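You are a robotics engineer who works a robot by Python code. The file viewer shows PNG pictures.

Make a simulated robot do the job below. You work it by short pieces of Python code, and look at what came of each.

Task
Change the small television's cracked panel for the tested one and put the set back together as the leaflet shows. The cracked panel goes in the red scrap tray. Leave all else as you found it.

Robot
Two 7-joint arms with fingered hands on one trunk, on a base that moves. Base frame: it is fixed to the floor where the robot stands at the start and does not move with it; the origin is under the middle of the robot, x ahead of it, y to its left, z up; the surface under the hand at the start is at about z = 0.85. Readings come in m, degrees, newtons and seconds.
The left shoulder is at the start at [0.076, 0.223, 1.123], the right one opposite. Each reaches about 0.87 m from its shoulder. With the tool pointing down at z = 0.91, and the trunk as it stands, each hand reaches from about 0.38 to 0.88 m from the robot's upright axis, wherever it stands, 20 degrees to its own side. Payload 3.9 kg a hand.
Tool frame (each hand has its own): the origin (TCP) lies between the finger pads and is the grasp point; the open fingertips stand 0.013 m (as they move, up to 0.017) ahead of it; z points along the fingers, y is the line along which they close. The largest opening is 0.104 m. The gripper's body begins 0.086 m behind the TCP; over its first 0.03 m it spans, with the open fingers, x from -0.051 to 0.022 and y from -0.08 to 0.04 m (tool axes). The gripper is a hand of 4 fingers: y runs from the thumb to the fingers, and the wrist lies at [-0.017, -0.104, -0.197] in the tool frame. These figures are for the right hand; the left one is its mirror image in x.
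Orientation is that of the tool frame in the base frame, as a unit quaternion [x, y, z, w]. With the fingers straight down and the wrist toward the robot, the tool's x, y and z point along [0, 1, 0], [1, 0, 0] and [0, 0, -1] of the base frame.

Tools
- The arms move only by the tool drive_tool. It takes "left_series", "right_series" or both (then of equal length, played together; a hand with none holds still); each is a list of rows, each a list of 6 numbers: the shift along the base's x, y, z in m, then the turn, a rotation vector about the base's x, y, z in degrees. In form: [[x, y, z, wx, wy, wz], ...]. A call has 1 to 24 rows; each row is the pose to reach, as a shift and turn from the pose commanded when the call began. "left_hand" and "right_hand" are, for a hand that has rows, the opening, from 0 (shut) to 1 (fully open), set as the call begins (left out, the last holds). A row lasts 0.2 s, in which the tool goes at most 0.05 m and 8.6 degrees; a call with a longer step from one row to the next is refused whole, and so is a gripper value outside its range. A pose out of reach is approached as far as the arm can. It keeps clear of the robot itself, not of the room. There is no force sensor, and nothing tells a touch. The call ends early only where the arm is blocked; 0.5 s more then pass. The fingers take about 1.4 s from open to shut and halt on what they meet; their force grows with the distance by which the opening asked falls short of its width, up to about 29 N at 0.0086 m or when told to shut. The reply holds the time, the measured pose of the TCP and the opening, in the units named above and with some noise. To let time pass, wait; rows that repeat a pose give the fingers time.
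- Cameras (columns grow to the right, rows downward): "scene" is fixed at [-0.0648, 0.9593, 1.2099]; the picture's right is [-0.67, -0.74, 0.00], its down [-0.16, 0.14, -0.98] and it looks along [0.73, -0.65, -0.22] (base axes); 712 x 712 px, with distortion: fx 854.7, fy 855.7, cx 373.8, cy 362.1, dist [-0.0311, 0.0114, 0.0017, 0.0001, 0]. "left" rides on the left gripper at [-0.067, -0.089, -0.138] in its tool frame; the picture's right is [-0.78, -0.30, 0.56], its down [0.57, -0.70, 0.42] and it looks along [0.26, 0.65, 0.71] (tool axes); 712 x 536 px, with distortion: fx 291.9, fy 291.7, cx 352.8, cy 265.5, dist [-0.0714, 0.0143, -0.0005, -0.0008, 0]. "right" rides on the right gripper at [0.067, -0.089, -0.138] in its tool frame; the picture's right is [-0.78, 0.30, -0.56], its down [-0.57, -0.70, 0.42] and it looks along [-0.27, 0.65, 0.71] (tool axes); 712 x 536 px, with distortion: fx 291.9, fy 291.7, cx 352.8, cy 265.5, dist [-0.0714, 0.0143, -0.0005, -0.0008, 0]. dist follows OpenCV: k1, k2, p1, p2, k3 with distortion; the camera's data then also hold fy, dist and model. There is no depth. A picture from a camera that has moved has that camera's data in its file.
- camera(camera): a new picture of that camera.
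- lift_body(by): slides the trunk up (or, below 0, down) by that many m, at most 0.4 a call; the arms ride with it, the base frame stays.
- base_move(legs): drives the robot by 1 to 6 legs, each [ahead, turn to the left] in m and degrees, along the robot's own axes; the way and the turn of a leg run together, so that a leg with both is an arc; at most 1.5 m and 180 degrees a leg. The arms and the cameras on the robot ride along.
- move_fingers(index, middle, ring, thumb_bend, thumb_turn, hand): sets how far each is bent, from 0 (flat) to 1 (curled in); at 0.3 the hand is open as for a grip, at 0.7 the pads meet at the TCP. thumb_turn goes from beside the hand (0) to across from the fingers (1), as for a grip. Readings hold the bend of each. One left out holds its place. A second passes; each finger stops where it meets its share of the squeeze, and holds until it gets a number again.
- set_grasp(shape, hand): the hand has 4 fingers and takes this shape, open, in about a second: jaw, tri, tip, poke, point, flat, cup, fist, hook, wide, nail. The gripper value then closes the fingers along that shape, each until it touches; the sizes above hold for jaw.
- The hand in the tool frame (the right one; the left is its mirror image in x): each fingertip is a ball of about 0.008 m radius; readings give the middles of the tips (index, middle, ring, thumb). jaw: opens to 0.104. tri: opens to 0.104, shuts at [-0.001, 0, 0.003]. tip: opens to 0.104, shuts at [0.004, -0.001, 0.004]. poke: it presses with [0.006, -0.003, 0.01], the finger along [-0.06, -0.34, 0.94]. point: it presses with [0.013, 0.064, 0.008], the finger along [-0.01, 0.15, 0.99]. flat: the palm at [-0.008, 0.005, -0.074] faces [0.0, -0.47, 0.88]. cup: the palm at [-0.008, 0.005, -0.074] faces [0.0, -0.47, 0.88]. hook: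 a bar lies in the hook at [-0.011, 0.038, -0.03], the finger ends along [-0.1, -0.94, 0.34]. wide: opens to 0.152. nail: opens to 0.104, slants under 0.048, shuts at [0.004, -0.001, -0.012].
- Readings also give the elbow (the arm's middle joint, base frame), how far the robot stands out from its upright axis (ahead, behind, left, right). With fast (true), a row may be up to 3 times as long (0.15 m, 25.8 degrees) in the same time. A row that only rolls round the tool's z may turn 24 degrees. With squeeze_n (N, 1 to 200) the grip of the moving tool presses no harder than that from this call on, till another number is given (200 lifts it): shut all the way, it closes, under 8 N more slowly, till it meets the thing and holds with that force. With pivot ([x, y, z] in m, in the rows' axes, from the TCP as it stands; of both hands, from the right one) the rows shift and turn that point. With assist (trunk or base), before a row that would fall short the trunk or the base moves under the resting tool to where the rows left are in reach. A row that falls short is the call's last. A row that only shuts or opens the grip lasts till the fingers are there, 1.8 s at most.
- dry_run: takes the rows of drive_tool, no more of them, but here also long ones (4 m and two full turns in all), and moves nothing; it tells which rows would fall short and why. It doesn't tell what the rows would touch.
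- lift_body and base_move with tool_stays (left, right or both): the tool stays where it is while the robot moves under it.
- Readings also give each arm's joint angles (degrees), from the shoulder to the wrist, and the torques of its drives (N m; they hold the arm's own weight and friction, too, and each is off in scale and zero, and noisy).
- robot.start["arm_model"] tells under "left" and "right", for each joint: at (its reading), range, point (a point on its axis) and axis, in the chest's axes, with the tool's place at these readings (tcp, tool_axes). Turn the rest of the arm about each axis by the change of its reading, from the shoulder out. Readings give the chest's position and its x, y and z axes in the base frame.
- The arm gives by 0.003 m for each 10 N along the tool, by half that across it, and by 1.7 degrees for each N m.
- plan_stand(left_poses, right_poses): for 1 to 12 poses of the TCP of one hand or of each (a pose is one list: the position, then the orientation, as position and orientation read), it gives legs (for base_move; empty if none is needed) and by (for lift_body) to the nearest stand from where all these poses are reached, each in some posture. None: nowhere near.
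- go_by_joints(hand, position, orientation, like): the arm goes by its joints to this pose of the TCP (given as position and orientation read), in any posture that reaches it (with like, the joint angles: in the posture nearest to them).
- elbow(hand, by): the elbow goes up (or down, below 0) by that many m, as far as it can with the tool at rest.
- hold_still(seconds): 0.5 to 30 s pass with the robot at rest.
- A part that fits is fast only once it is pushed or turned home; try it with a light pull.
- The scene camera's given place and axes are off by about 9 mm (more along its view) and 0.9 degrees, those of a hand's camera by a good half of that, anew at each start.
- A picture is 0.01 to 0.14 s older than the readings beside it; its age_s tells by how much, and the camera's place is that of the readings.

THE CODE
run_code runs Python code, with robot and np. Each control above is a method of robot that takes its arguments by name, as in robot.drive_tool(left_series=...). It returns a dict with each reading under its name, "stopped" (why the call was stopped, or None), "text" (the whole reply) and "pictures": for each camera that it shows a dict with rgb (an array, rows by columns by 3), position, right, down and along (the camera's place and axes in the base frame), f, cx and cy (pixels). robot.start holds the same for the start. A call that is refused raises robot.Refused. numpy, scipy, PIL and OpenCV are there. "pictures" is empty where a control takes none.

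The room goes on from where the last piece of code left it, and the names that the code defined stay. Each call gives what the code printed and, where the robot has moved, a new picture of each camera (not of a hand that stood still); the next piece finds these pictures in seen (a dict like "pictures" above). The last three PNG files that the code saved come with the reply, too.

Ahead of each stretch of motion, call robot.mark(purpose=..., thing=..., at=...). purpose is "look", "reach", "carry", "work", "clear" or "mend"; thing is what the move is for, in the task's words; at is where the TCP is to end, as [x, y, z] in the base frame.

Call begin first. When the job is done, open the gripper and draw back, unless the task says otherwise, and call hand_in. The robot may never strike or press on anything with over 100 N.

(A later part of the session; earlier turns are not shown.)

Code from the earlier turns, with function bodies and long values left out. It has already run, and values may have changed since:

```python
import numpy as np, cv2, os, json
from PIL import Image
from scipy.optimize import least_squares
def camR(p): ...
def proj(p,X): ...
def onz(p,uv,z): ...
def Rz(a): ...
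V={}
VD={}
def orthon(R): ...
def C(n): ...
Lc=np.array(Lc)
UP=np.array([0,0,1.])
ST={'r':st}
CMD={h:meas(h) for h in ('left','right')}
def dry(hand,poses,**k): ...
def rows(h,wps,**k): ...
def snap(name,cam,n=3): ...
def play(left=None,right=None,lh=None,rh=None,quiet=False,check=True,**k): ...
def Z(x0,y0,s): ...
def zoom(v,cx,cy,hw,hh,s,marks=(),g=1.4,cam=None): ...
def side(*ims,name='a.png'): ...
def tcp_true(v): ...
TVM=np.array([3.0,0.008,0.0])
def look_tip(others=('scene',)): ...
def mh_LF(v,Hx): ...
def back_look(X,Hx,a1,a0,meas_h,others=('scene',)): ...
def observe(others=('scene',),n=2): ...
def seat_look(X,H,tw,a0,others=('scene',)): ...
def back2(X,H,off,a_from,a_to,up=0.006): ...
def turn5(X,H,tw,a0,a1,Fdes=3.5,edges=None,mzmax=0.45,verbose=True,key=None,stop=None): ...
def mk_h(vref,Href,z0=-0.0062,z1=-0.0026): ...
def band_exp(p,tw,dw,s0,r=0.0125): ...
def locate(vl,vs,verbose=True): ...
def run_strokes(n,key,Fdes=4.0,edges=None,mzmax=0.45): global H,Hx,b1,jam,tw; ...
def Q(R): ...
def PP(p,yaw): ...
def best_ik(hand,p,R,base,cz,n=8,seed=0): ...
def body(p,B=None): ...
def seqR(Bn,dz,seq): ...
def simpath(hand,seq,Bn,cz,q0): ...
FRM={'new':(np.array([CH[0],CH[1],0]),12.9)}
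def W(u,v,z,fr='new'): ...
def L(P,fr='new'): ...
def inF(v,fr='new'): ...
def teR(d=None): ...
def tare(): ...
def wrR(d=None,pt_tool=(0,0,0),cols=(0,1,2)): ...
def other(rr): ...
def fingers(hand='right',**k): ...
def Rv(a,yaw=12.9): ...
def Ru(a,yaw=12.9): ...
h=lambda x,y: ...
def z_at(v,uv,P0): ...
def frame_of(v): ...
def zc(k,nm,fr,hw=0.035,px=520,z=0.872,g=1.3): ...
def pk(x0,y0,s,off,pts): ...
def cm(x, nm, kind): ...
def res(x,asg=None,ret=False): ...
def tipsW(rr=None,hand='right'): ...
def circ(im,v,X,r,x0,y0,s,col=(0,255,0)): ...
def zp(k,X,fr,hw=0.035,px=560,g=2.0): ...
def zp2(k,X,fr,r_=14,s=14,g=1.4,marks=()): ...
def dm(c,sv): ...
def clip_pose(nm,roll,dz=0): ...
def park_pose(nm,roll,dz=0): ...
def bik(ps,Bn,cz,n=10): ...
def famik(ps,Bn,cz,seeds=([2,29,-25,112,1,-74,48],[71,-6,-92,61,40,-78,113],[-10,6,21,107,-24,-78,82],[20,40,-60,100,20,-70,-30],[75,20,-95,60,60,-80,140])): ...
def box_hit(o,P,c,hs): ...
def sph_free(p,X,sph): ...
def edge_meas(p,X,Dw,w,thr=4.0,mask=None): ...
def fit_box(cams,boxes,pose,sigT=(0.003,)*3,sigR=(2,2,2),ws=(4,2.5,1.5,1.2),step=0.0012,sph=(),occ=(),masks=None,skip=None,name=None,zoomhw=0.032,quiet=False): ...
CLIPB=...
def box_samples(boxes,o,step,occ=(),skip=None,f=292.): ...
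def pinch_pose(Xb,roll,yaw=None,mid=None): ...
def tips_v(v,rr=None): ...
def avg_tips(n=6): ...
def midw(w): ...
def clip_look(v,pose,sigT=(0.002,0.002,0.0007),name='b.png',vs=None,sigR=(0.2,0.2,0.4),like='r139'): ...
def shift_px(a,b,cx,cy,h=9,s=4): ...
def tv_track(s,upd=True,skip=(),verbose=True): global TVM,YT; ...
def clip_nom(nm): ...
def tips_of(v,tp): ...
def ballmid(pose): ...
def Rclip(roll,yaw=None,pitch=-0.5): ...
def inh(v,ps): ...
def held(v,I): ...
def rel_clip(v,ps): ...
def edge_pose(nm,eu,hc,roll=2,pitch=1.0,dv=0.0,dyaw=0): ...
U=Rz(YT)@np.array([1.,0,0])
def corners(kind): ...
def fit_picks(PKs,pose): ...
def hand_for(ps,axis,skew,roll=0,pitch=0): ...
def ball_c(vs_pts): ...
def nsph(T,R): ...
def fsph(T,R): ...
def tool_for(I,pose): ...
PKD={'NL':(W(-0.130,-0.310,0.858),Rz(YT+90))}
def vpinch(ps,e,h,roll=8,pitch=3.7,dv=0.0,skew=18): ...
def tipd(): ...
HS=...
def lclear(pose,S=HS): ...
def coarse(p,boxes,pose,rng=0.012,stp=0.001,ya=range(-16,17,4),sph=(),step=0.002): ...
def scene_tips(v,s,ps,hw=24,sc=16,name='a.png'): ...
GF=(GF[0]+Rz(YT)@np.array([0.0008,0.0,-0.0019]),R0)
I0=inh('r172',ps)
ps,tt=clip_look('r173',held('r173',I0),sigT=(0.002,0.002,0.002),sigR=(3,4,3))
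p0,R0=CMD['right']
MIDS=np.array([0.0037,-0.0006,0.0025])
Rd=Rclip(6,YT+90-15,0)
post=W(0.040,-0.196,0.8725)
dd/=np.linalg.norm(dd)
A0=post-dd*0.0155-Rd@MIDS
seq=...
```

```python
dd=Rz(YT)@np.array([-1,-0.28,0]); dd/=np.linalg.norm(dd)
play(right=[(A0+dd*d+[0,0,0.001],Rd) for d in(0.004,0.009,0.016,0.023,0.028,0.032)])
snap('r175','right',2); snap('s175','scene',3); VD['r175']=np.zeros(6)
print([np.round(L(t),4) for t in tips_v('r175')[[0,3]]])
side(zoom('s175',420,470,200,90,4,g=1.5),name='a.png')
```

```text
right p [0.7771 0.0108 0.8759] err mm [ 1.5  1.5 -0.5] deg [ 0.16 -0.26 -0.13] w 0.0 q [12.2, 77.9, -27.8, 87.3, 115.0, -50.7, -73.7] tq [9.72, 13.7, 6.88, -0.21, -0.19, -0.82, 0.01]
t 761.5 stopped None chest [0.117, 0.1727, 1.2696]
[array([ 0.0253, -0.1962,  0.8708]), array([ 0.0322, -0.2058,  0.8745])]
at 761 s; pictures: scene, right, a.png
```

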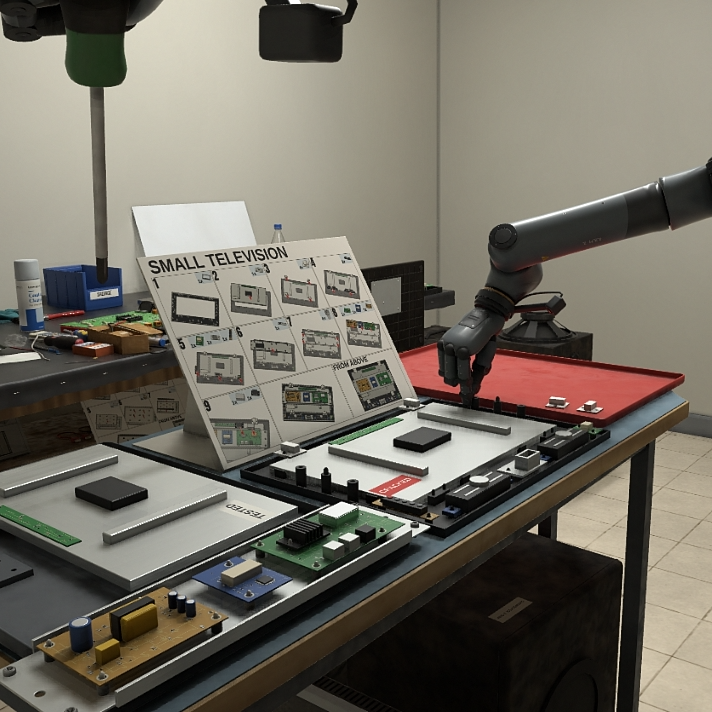

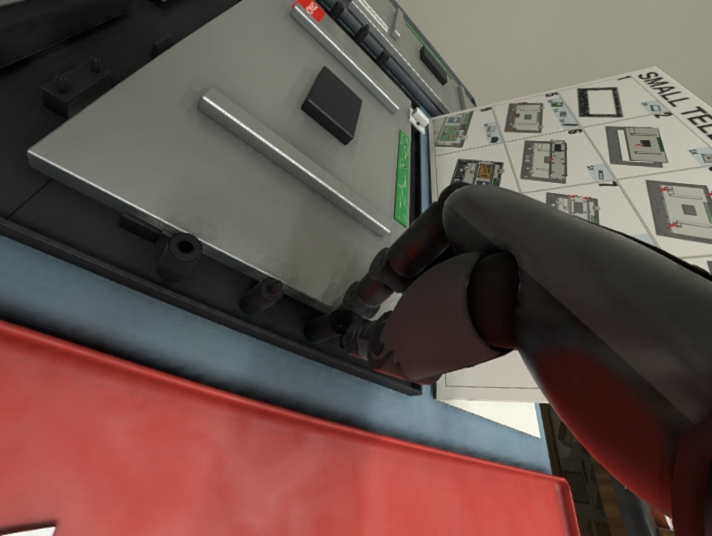

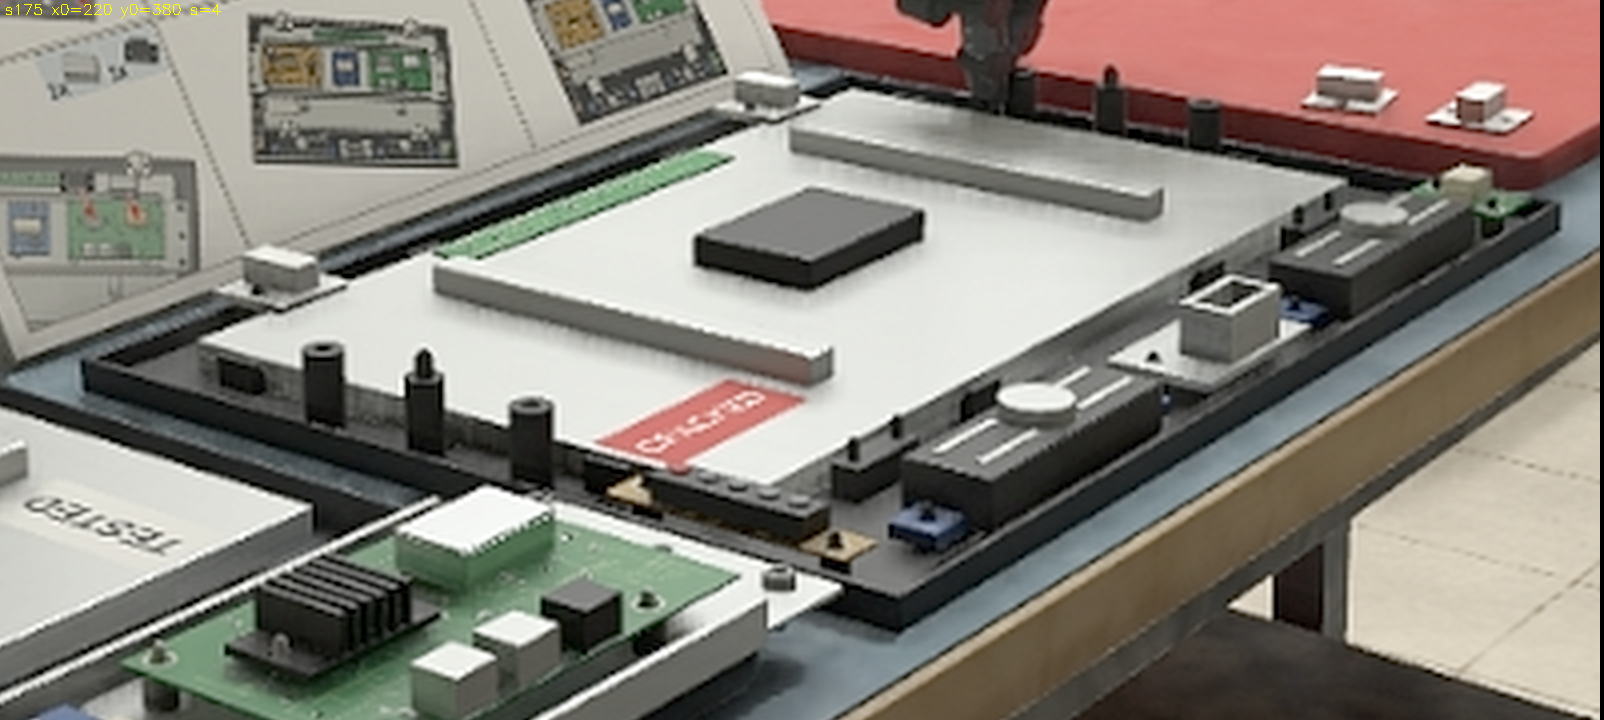

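```python
FRM['new1']=FRM['new']; TVM1=TVM.copy()
cam=C('s138'); o0,a0=FRM['new0']; z=Z(220,380,4)
man={'disc':z(1037,399),'discR':z(1375,217),'blue':z(930,522),'pM':z(424,395)}
ref={'disc':(476,478),'discR':(551,431),'blue':(451,510),'pM':(322,479)}
X3={k:L(onz(cam,ref[k],zz),'new0') for k,zz in(('disc',0.875),('discR',0.875),('blue',0.861),('pM',0.874))}
x=least_squares(lambda x: np.concatenate([proj(cam,W(*X3[k],(o0+[x[0],x[1],0],a0+x[2])))-man[k] for k in man]),[-0.012,-0.004,-4.3],x_scale=[.001,.001,.3]).x; print(x)
FRM['new']=(o0+[x[0],x[1],0],a0+x[2])
tv_track('s175'); tv_track('s175'); print(FRM['new'],FRM['old'])
U=Rz(YT)@np.array([1.,0,0]); Vv=Rz(YT)@np.array([0,1.,0])
for nm in('FL','FR'):
    ps_=fit_box([C('s175')],CLIPB,clip_nom(nm),sigT=(0.001,0.001,0.0005),sigR=(0.3,0.3,2))
print([np.round(L(c),4) for c in Lc])
```

```text
[-0.00974156 -0.00888896 -3.25577337]
set moved mm [-12.35  -5.61] deg -3.156 n 11 med 0.25 max 0.78
set moved mm [-12.35  -5.61] deg -3.156 n 11 med 0.25 max 0.78
(array([0.69310526, 0.19082122, 0.        ]), np.float64(9.744323928949965)) (array([0.69427845, 0.20096119, 0.        ]), np.float64(10.27778916050012))
d mm [-0.38 -0.07 -0.18] deg [-0.11  0.04  0.48] sd [0.71 0.71 0.33 0.35 0.29 1.49] n/med [(183, 0.14)]
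d mm [-0.54 -0.1  -0.15] deg [-0.05 -0.01 -0.19] sd [0.7  0.85 0.32 0.31 0.29 1.63] n/med [(160, 0.16)]
[array([0.2938, 0.2127, 1.1283]), array([ 0.2856, -0.2015,  1.1283]), array([0.1574, 0.2127, 0.8545]), array([ 0.1551, -0.2075,  0.8535])]
at 761 s; pictures: none, as the robot has not moved
```

```python
MIDU=np.array([0.0044,-0.0015,0.0037])
HU=dict(HS); HU['itip']=((0.009,0.023,0.004),0.009); HU['iDIP']=((0.010,0.034,-0.008),0.0105); HU['iPIP']=((0.012,0.050,-0.027),0.011); HU['ttip']=((0,-0.026,0.003),0.009)
def upinch(ps,h,roll=0,pitch=1.5,skew=12.2,d=(0,0)):
    R=hand_for(ps,[1,0,0],skew,roll=roll,pitch=pitch); return (ps[0]+ps[1]@np.array([d[0],d[1],h])-R@MIDU,R)
g=upinch(clip_nom('FR'),0.021); p0,R0=CMD['right']
seq=rows('right',[(p0-dd*0.003+[0,0,0.008],R0,0.006),(p0+[0,0,0.028]+0.005*U,R0,0.015),(g[0]+[0,0,0.018]-0.015*U,g[1],0.03,7.5),(g[0]+[0,0,0.005],g[1],0.012),(g[0],g[1],0.004)],rnd=0.4)
print(len(seq),min((lclear(s_,HU)[1],lclear(s_,HU)[0]) for s_ in seq),lclear(upinch(clip_nom('FR'),0.007),HU),lclear(upinch(clip_nom('FL'),0.007),HU),dry('right',seq))
robot.mark(purpose='reach',thing='far-right white clip',at=[float(x) for x in upinch(clip_nom('FR'),0.007)[0]])
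play(right=seq[:3],quiet=True); play(right=seq[3:],rh=0.30); print(ST['r']['right_fingertips'])
snap('r176','right',3); snap('s176','scene',3); VD['r176']=np.zeros(6); tv_track('s176')
def look_clip(v,s,pose,rng=0.004,ya=(0,),**k):
    c0=coarse(C(v),CLIPB,pose,rng=rng,ya=ya,sph=fsph(tips_v(v),tcp_true(v)[1]))
    ps,tt=clip_look(v,c0,**{'sigT':(0.003,0.003,0.0008),'sigR':(0.3,0.3,2),**k}); print('clip at',np.round(L(ps[0]),4),'yaw %.1f'%(np.degrees(np.arctan2(ps[1][1,0],ps[1][0,0]))-YT))
    if s: scene_tips(v,s,ps)
    return ps,tt
ps,tt=look_clip('r176','s176',clip_nom('FR'))
```

```text
19 (np.float64(7.2), 'iPIP') ('iPIP', np.float64(1.1)) ('iPIP', np.float64(2.1)) every row is in reach
right fingertips at the last pose, as now bent (base frame): [[0.835, 0.08, 0.887], [0.828, 0.062, 0.948], [0.824, 0.043, 0.955], [0.827, 0.071, 0.889]]
right p [0.8317 0.0713 0.8908] err mm [-0.1 -1.8 -0.6] deg [-0.05 -0.07  0.1 ] w 0.0266 q [14.2, 63.2, -34.2, 99.2, 23.6, -59.5, 71.9] tq [12.12, 10.35, 9.47, 2.84, -1.41, 0.3, -0.04]
t 766.0 stopped None chest [0.1162, 0.1724, 1.2709]
[[0.0092, 0.0223, 0.0053], [-0.0113, -0.0029, -0.0457], [-0.0307, -0.0076, -0.0547], [0.0003, -0.0234, 0.0025]]
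set moved mm [-12.45  -5.68] deg -3.184 n 10 med 0.20 max 0.76
d mm [ 0.74  0.05 -0.03] deg [ 0.04  0.01 -0.28] sd [0.32 0.32 0.61 0.29 0.29 0.62] n/med [(140, 0.19)]
tips in clip frame mm [[25.2, -0.4, 19.8], [-21.5, 0.2, 21.3]]
clip at [ 0.117  -0.1349  0.8667] yaw -0.3
at 766 s; pictures: scene, right, b.png, a.png
```

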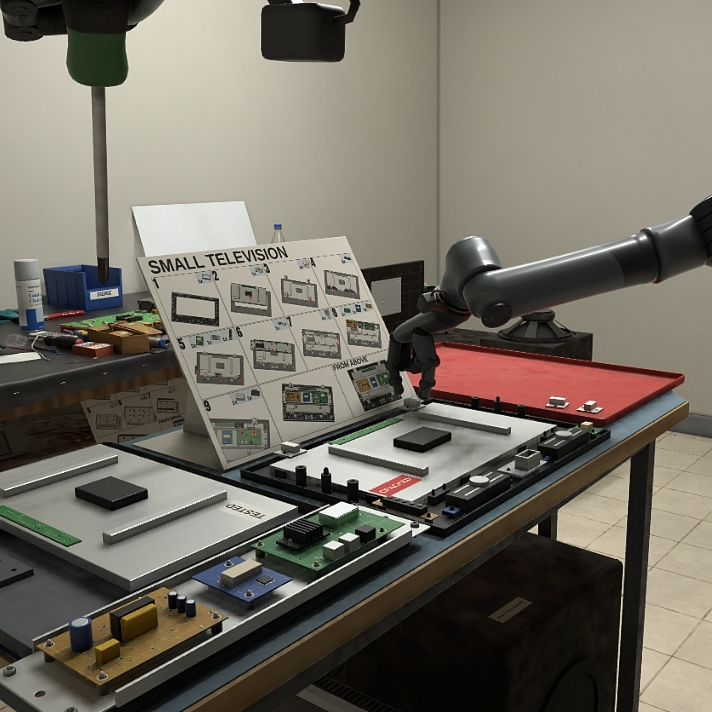

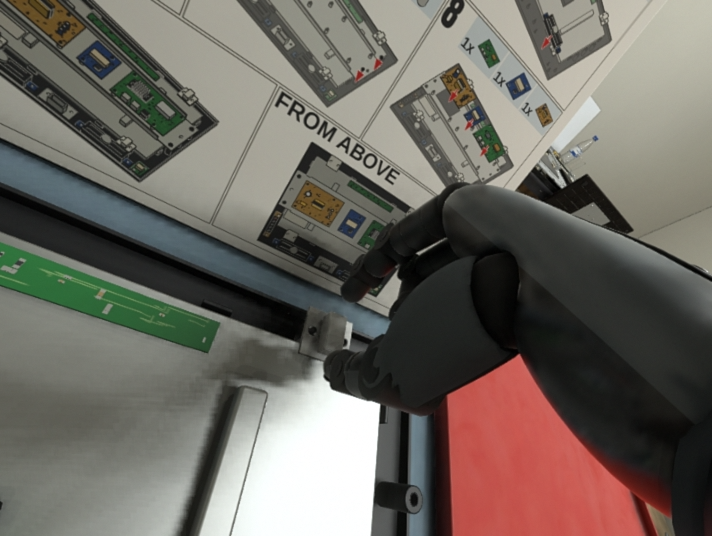

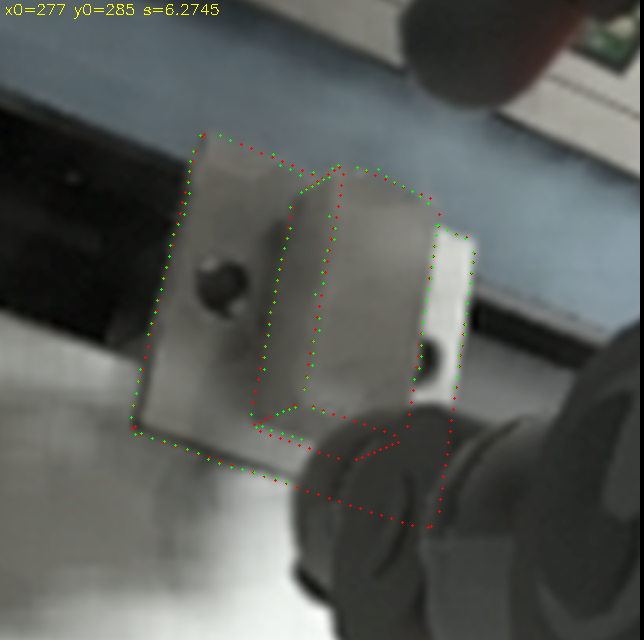

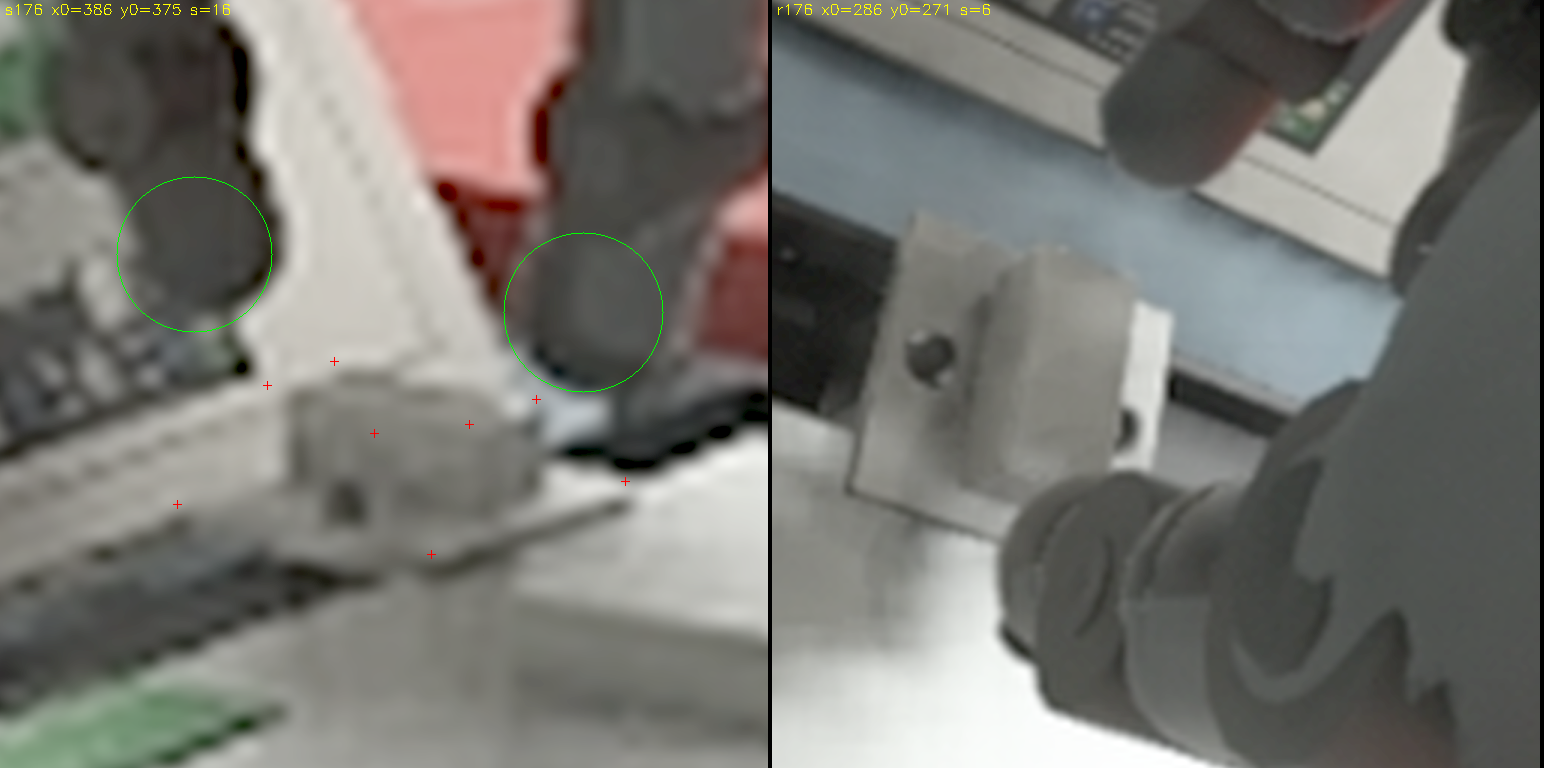

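```python
def ball_fit(s,T,R,r=0.0076,dbg=None):
    """shift (world) of both fingertips across the scene camera's ray, from the inner lower arcs of their outlines"""
    p=C(s); mid=T[[0,3]].mean(0); d=mid-p['position']; d/=np.linalg.norm(d); e1=np.cross(d,UP); e1/=np.linalg.norm(e1); e2=np.cross(d,e1); x=np.zeros(2)
    A=[]
    for i,sy in((0,-1),(3,1)):
        for a in np.arange(0,360,7.):
            n=np.cos(np.radians(a))*e1+np.sin(np.radians(a))*e2; nt=R.T@n
            if nt[1]*sy>-0.12 and nt[2]>-0.25: A.append((T[i]+r*n,np.cross(d,n)))
    X=np.array([a[0] for a in A]); Dw=np.array([a[1] for a in A])
    for w in(2.5,1.8,1.2):
        sh=x[0]*e1+x[1]*e2; m,n,wt=edge_meas(p,X+sh,Dw,w,thr=6); k=wt>0
        f=lambda x: np.r_[((proj(p,X[k]+x[0]*e1+x[1]*e2)-m[k])*n[k]).sum(1)*np.sqrt(wt[k])/0.25,x/0.003]
        s_=least_squares(f,x,loss='cauchy',x_scale=0.001); x=s_.x
    if dbg is not None: dbg.extend(m[k])
    return x[0]*e1+x[1]*e2,d,int(k.sum()),float(np.median(np.abs(s_.fun[:-2]))*0.25)
def both(v,s,pose,occ=(),sigR=(0.3,0.3,2),name='a.png',rng=0.004,ya=(0,),sigT=(0.001,0.001,0.0006)):
    """clip from the scene camera (near the pose given); the hand's place from the clip in its own camera and from the tips in the scene camera"""
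    VD[v]=np.zeros(6); T=tips_v(v); pt,Rt=tcp_true(v)
    c0=coarse(C(v),CLIPB,pose,rng=rng,ya=ya,sph=fsph(T,Rt))
    pH=fit_box([C(v)],CLIPB,c0,sigT=(0.003,0.003,0.0003),sigR=sigR,sph=fsph(T,Rt),name='b.png',quiet=True)
    pS=fit_box([C(s)],CLIPB,(pose[0] if rng<=0.004 else pH[0],pH[1]),sigT=sigT,sigR=(0.2,0.2,0.3),sph=fsph(T,Rt),occ=occ,quiet=True)
    dbg=[]; sh,ds,n,med=ball_fit(s,T,Rt,dbg=dbg); dh=pH[0]-C(v)['position']; dh/=np.linalg.norm(dh)
    Ms=np.eye(3)-np.outer(ds,ds); Mh=np.eye(3)-np.outer(dh,dh)
    t=np.linalg.lstsq(np.vstack([Mh/0.0002,Ms/0.0004,np.eye(3)/0.002]),np.r_[Mh@(pS[0]-pH[0])/0.0002,sh/0.0004,np.zeros(3)],rcond=None)[0]
    VD[v]=np.r_[orthon(camR(V[v]))@t,0,0,0]; T=tips_v(v); tt=((T-pS[0])@pS[1])[[0,3]]
    print('hand shift mm',np.round(t@Rz(YT)*1e3,1),'tips seen',np.round(sh@Rz(YT)*1e3,1),n,round(med,2),'| clip',np.round(L(pS[0]),4),'yaw %.1f'%(np.degrees(np.arctan2(pS[1][1,0],pS[1][0,0]))-YT))
    print('tips in clip frame mm',np.round(tt*1e3,1).tolist())
    if name:
        hw,sc=24,16; c_=np.round(proj(C(s),T[[0,3]].mean(0)*0.5+pS[0]*0.5)).astype(int); im=zoom(s,*c_,hw,hw,sc,g=1.8)
        for i in(0,3): circ(im,s,T[i],0.0076,c_[0]-hw,c_[1]-hw,sc)
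        for q in (proj(C(s),pS[0]+np.vstack([corners('P'),corners('H')])@pS[1].T)-(c_-hw)+.5)*sc: cv2.drawMarker(im,(int(q[0]),int(q[1])),(255,0,0),0,9,1)
        for q in (np.array(dbg).reshape(-1,2)-(c_-hw)+.5)*sc: cv2.circle(im,(int(q[0]),int(q[1])),2,(255,255,0),-1)
        side(im,np.array(Image.open('b.png')),name=name)
    return pS,tt
ps,tt=both('r176','s176',clip_nom('FR'))
```

```text
hand shift mm [-1.7  0.4  0.6] tips seen [-0.2 -0.2  0.4] 32 0.32 | clip [ 0.1155 -0.135   0.8663] yaw -0.2
tips in clip frame mm [[24.9, 0.2, 20.8], [-21.7, 0.7, 22.2]]
at 766 s; pictures: b.png, a.png
```

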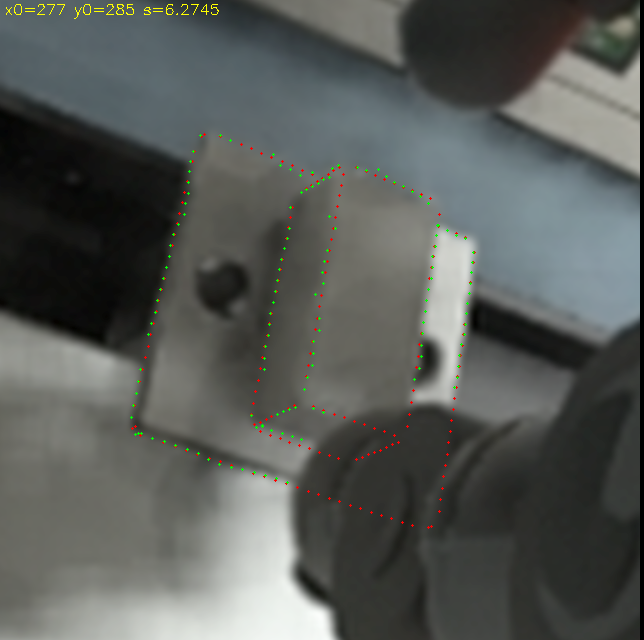

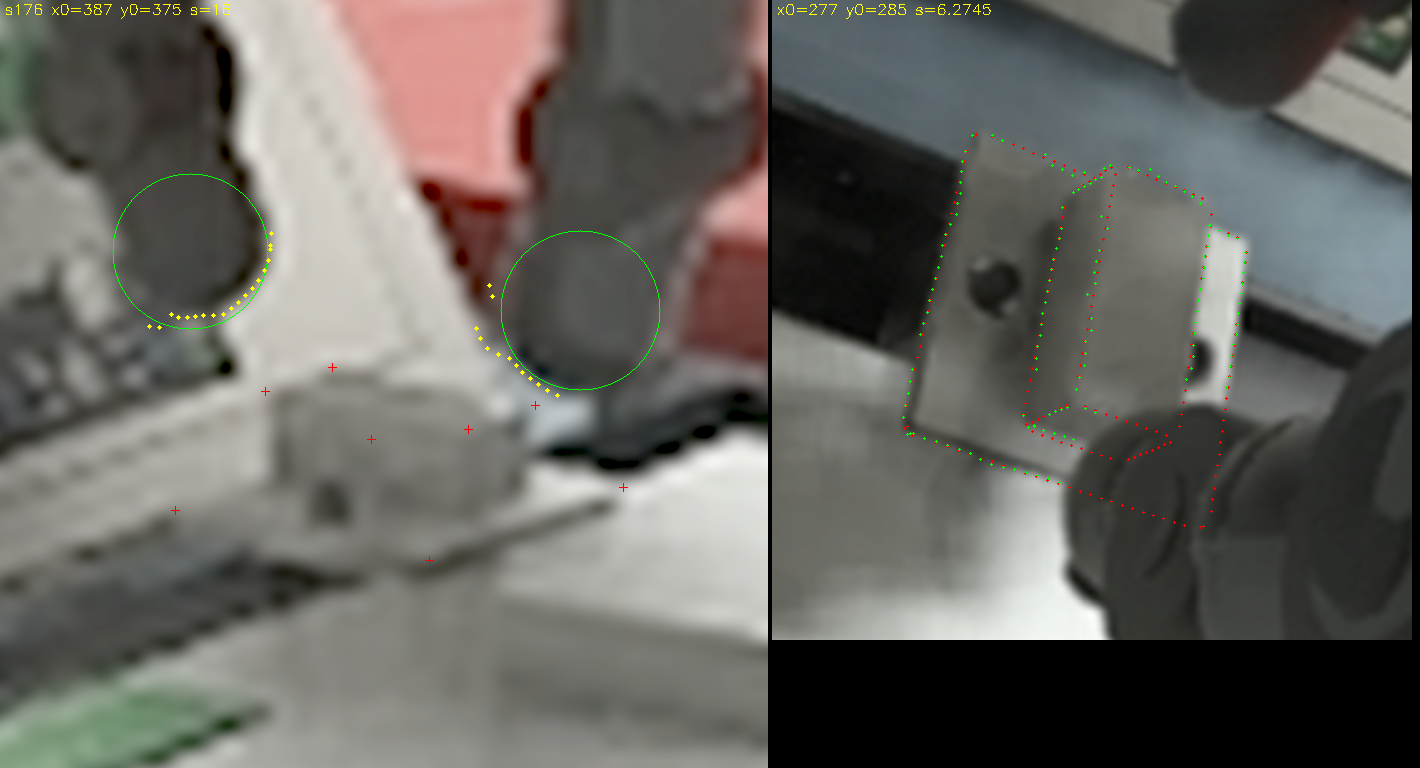

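```python
p0,R0=CMD['right']; GF=(p0+Rz(YT)@np.array([-0.0018,-0.0003,-0.0153]),R0)
play(right=[(GF[0]+[0,0,d],R0) for d in(0.011,0.006,0.002,0)]); print(ST['r']['right_fingertips'])
snap('r177','right',3); snap('s177','scene',3)
ps,tt=both('r177','s177',clip_nom('FR'))
print([shift_px('s176','s177',x_,y_) for x_,y_ in[(220,370),(350,290),(310,400)]])
```

```text
right p [0.831  0.0716 0.8779] err mm [ 0.9 -0.9  1.8] deg [ 0.12 -0.07  0.03] w 0.027 q [14.0, 61.8, -35.0, 97.4, 22.2, -58.2, 72.2] tq [10.88, 9.76, 7.31, 2.38, -0.92, 0.14, -0.08]
t 767.1 stopped None chest [0.1151, 0.1724, 1.2719]
[[0.0092, 0.0223, 0.0053], [-0.0113, -0.0029, -0.0457], [-0.0307, -0.0076, -0.0547], [0.0003, -0.0234, 0.0025]]
hand shift mm [-0.8 -0.2 -0.5] tips seen [-0.6 -0.3 -0.5] 33 0.19 | clip [ 0.1159 -0.1349  0.8663] yaw -0.1
tips in clip frame mm [[24.5, -0.3, 6.9], [-22.1, 0.4, 8.3]]
[(np.float64(-0.01), np.float64(0.01), 1.0), (np.float64(-0.03), np.float64(0.02), 1.0), (np.float64(0.02), np.float64(0.03), 1.0)]
at 767 s; pictures: scene, right, b.png, a.png
```

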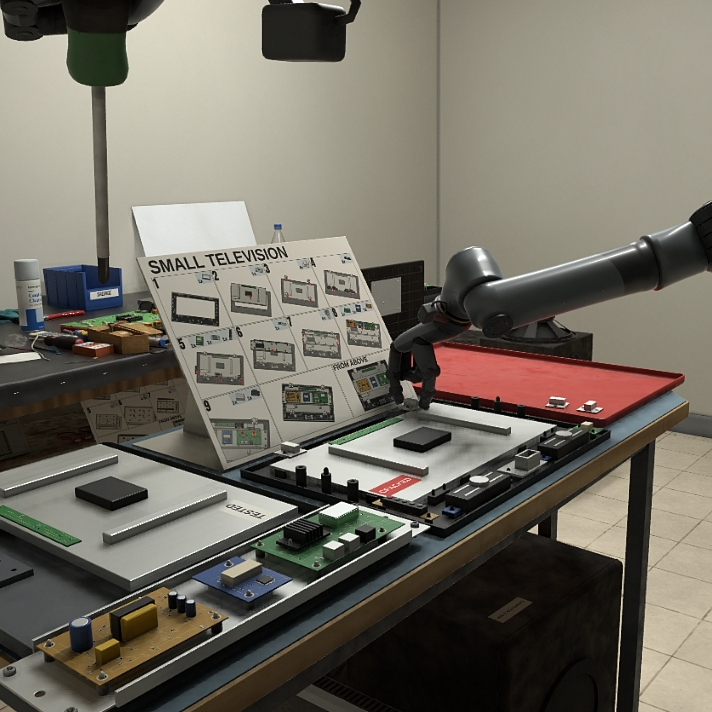

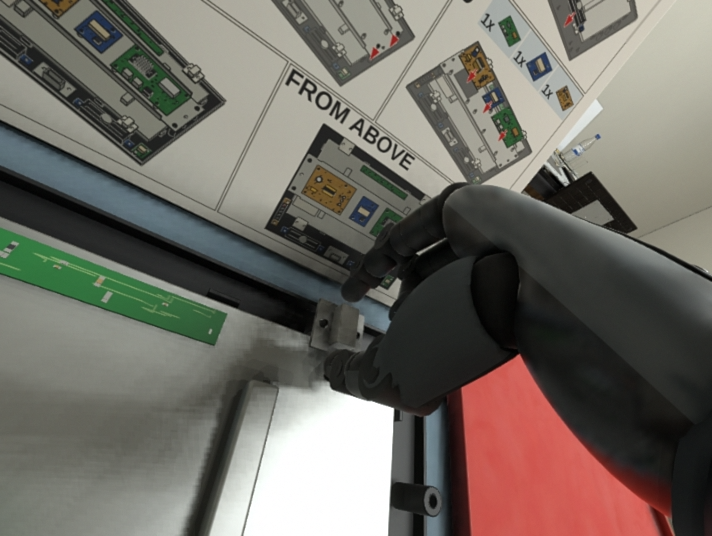

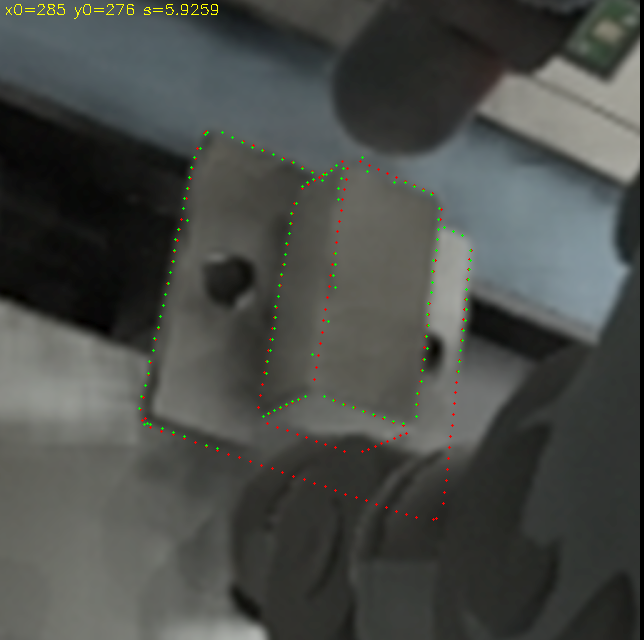

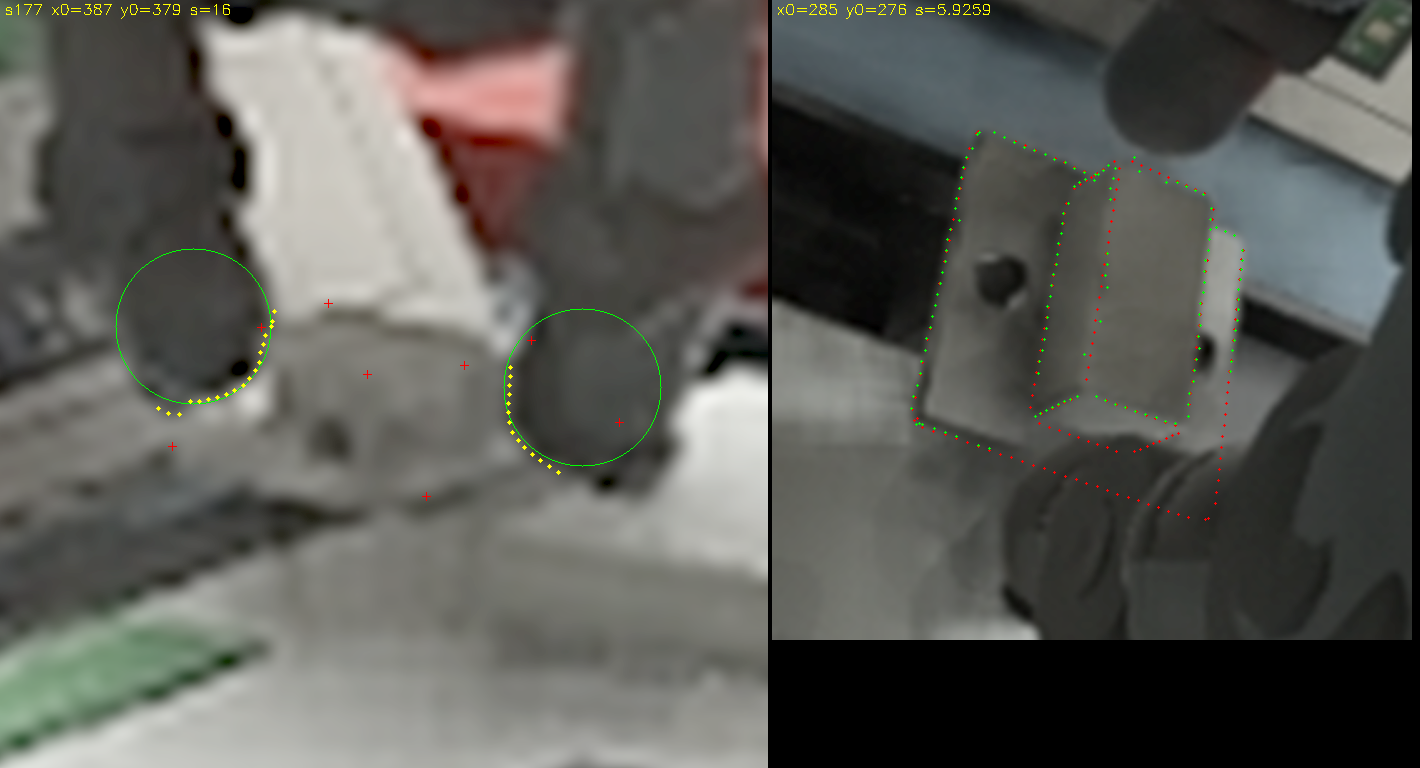

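```python
GF=(GF[0]+Rz(YT)@np.array([-0.0011,0,-0.0005]),R0)
play(right=[GF,GF,GF],rh=0.0,squeeze_n=18); print(ST['r']['right_fingertips'],tipd())
snap('r178','right',2); VD['r178']=VD['r177']; ps,tt=clip_look('r178',ps,sigT=(0.002,0.002,0.0005),name=None); I0=inh('r178',ps)
robot.mark(purpose='work',thing='far-right white clip',at=[float(x) for x in GF[0]+[0,0,0.02]])
play(right=[(GF[0]+[0,0,d],R0) for d in(0.0025,0.0055)]); print(ST['r']['right_fingertips'],tipd())
snap('r179','right',2); snap('s179','scene',2); VD['r179']=VD['r177']
ps,tt=clip_look('r179',held('r179',I0),sigT=(0.002,0.002,0.002),sigR=(3,3,3),vs='s179'); print(L(ps[0])); scene_tips('r179','s179',ps)
```

```text
right p [0.8309 0.0716 0.8773] err mm [ 1.9 -0.7  1.7] deg [ 0.04 -0.15  0.02] w 0.0152 q [13.8, 61.8, -34.9, 97.6, 22.1, -58.3, 72.3] tq [9.68, 9.25, 6.44, 2.11, -0.74, -0.07, -0.02]
t 768.1 stopped None chest [0.1154, 0.1726, 1.2718]
[[0.0082, 0.0149, 0.0044], [-0.0113, -0.0022, -0.0469], [-0.03, -0.0072, -0.0548], [0.0001, -0.0187, 0.0032]] 34.6
d mm [-0.38 -0.25 -0.03] deg [0.   0.02 0.03] sd [0.39 0.25 0.44 0.19 0.2  0.35] n/med [(96, 0.14)]
tips in clip frame mm [[16.2, 0.8, 7.4], [-18.3, -0.1, 7.6]]
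right p [0.8303 0.0718 0.879 ] err mm [ 1.3 -0.5 -2.1] deg [ 0.04 -0.15  0.02] w 0.0142 q [13.8, 61.9, -34.7, 97.9, 22.1, -58.5, 72.4] tq [11.45, 11.05, 8.89, 1.75, -1.26, -0.11, -0.12]
t 769.0 stopped None chest [0.1176, 0.1743, 1.2719]
[[0.0079, 0.0139, 0.0054], [-0.011, -0.003, -0.0538], [-0.0303, -0.0074, -0.0627], [-0.0028, -0.0181, 0.004]] 33.8
d mm [-0.95 -0.87  0.51] deg [-0.91  0.95  3.88] sd [0.38 0.24 0.39 0.7  1.49 0.9 ] n/med [(101, 0.14), (75, 0.27)]
tips in clip frame mm [[16.2, 0.4, 6.2], [-17.6, -1.1, 5.9]]
[ 0.11682935 -0.13582298  0.86758909]
at 769 s; pictures: scene, right, b.png, a.png
```

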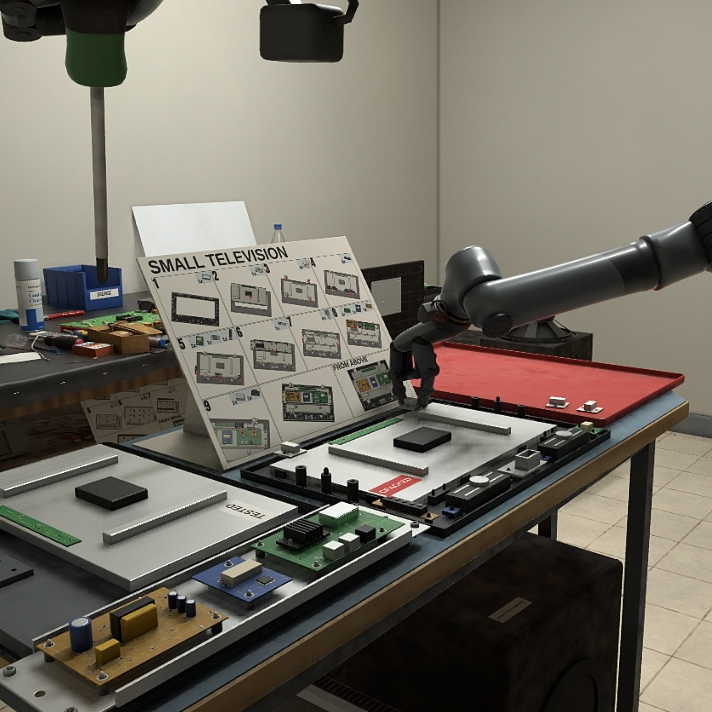

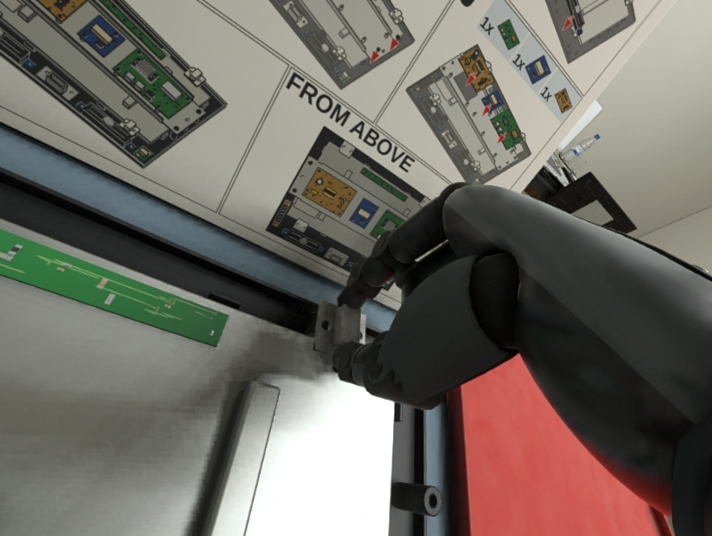

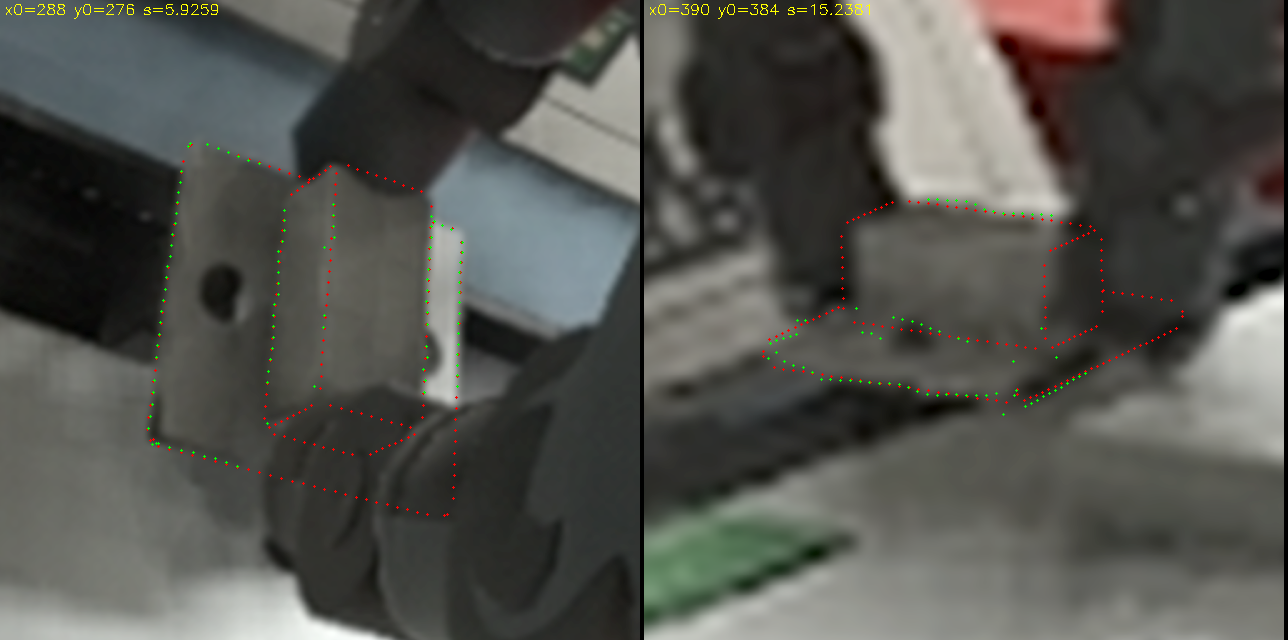

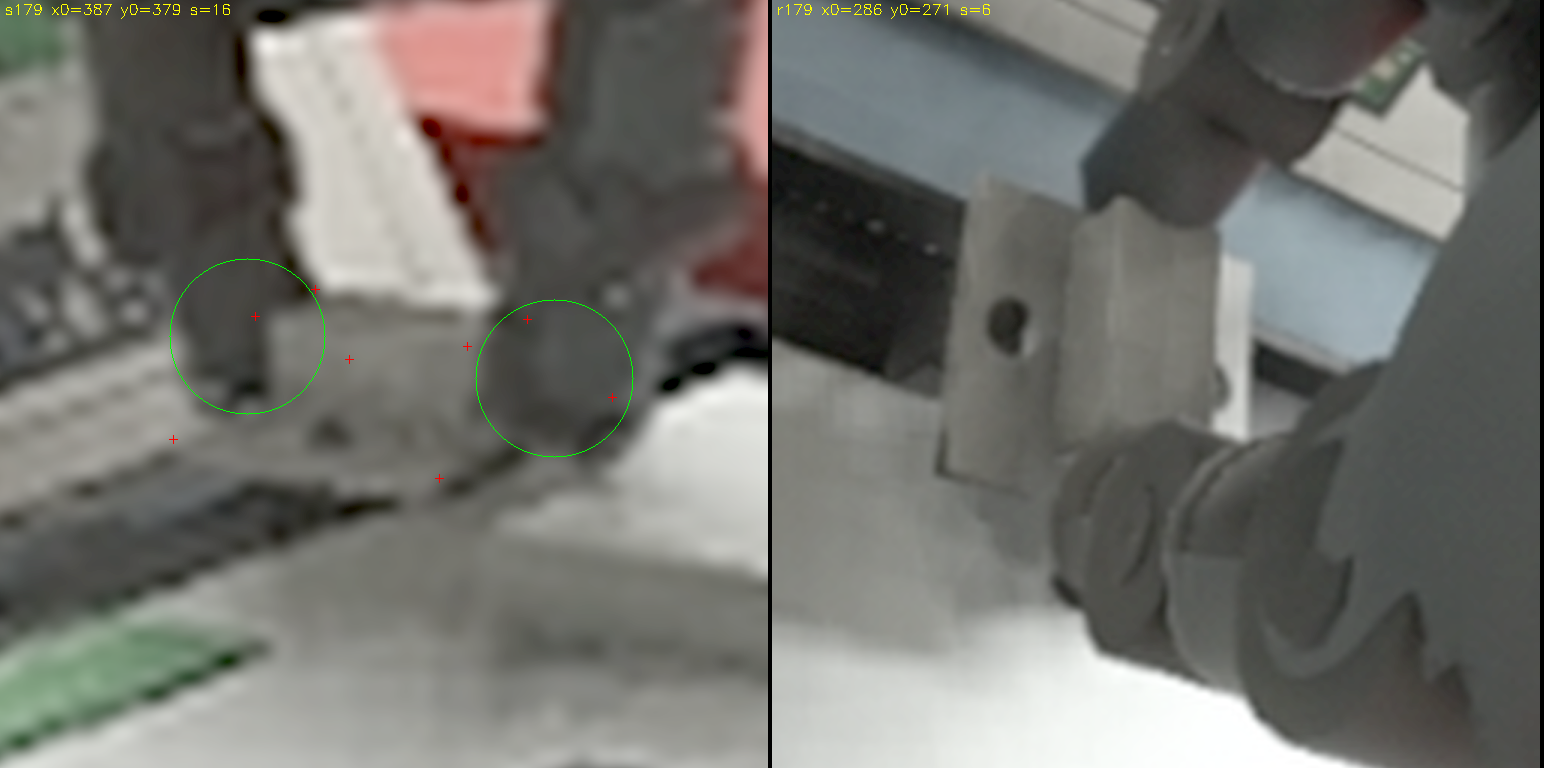

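```python
I0=inh('r179',ps); I0=(I0[0]+[0.0007,0,0],I0[1]@Rz(-3))
PKD['FR']=(W(-0.013,-0.302,0.8568,'new1'),Rz(YT)); G=tool_for(I0,PKD['FR']); p0,R0=CMD['right']
robot.mark(purpose='carry',thing='far-right white clip',at=[float(x) for x in G[0]])
seq=rows('right',[(p0+[0,0,0.009],R0,0.004),(p0+[0,0,0.028]-0.012*U,R0,0.012),(G[0]+[0,0,0.045]+0.03*Vv+0.02*U,G[1],0.035),(G[0]+[0,0,0.014],G[1],0.016),(G[0]+[0,0,0.004],G[1],0.006)],rnd=0.4)
print(len(seq),min(lclear(s_,HU)[1] for s_ in seq)); play(right=seq,squeeze_n=6); print(ST['r']['right_fingertips'],tipd())
snap('r180','right',2); snap('s180','scene',2); VD['r180']=np.zeros(6)
ps,tt=clip_look('r180',held('r180',I0),sigT=(0.002,0.002,0.002),sigR=(3,3,3),vs='s180'); print(L(ps[0],'new1'),np.round(ps[1][:,2],3))
```

```text
15 6.2
right p [ 0.7601 -0.1026  0.8707] err mm [ 0.4 -0.6 -0.9] deg [-0.24  0.17 -0.01] w 0.0128 q [-26.7, 79.6, -11.7, 107.0, 22.3, -35.9, 78.1] tq [6.66, 11.9, 9.07, 1.15, -1.09, 0.18, 0.08]
t 772.3 stopped None chest [0.1172, 0.1738, 1.2724]
[[0.0079, 0.0139, 0.0054], [-0.0111, -0.0017, -0.0578], [-0.0303, -0.0061, -0.0636], [-0.0001, -0.0203, 0.0026]] 35.2
d mm [ 0.89 -1.12 -3.41] deg [-0.02  2.1  -1.39] sd [0.42 0.38 0.59 0.86 1.37 0.95] n/med [(95, 0.29), (108, 0.41)]
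tips in clip frame mm [[14.7, 2.1, 10.1], [-20.6, 1.0, 10.0]]
[-0.01159089 -0.30230951  0.85791141] [0.039 0.008 0.999]
at 772 s; pictures: scene, right, b.png
```

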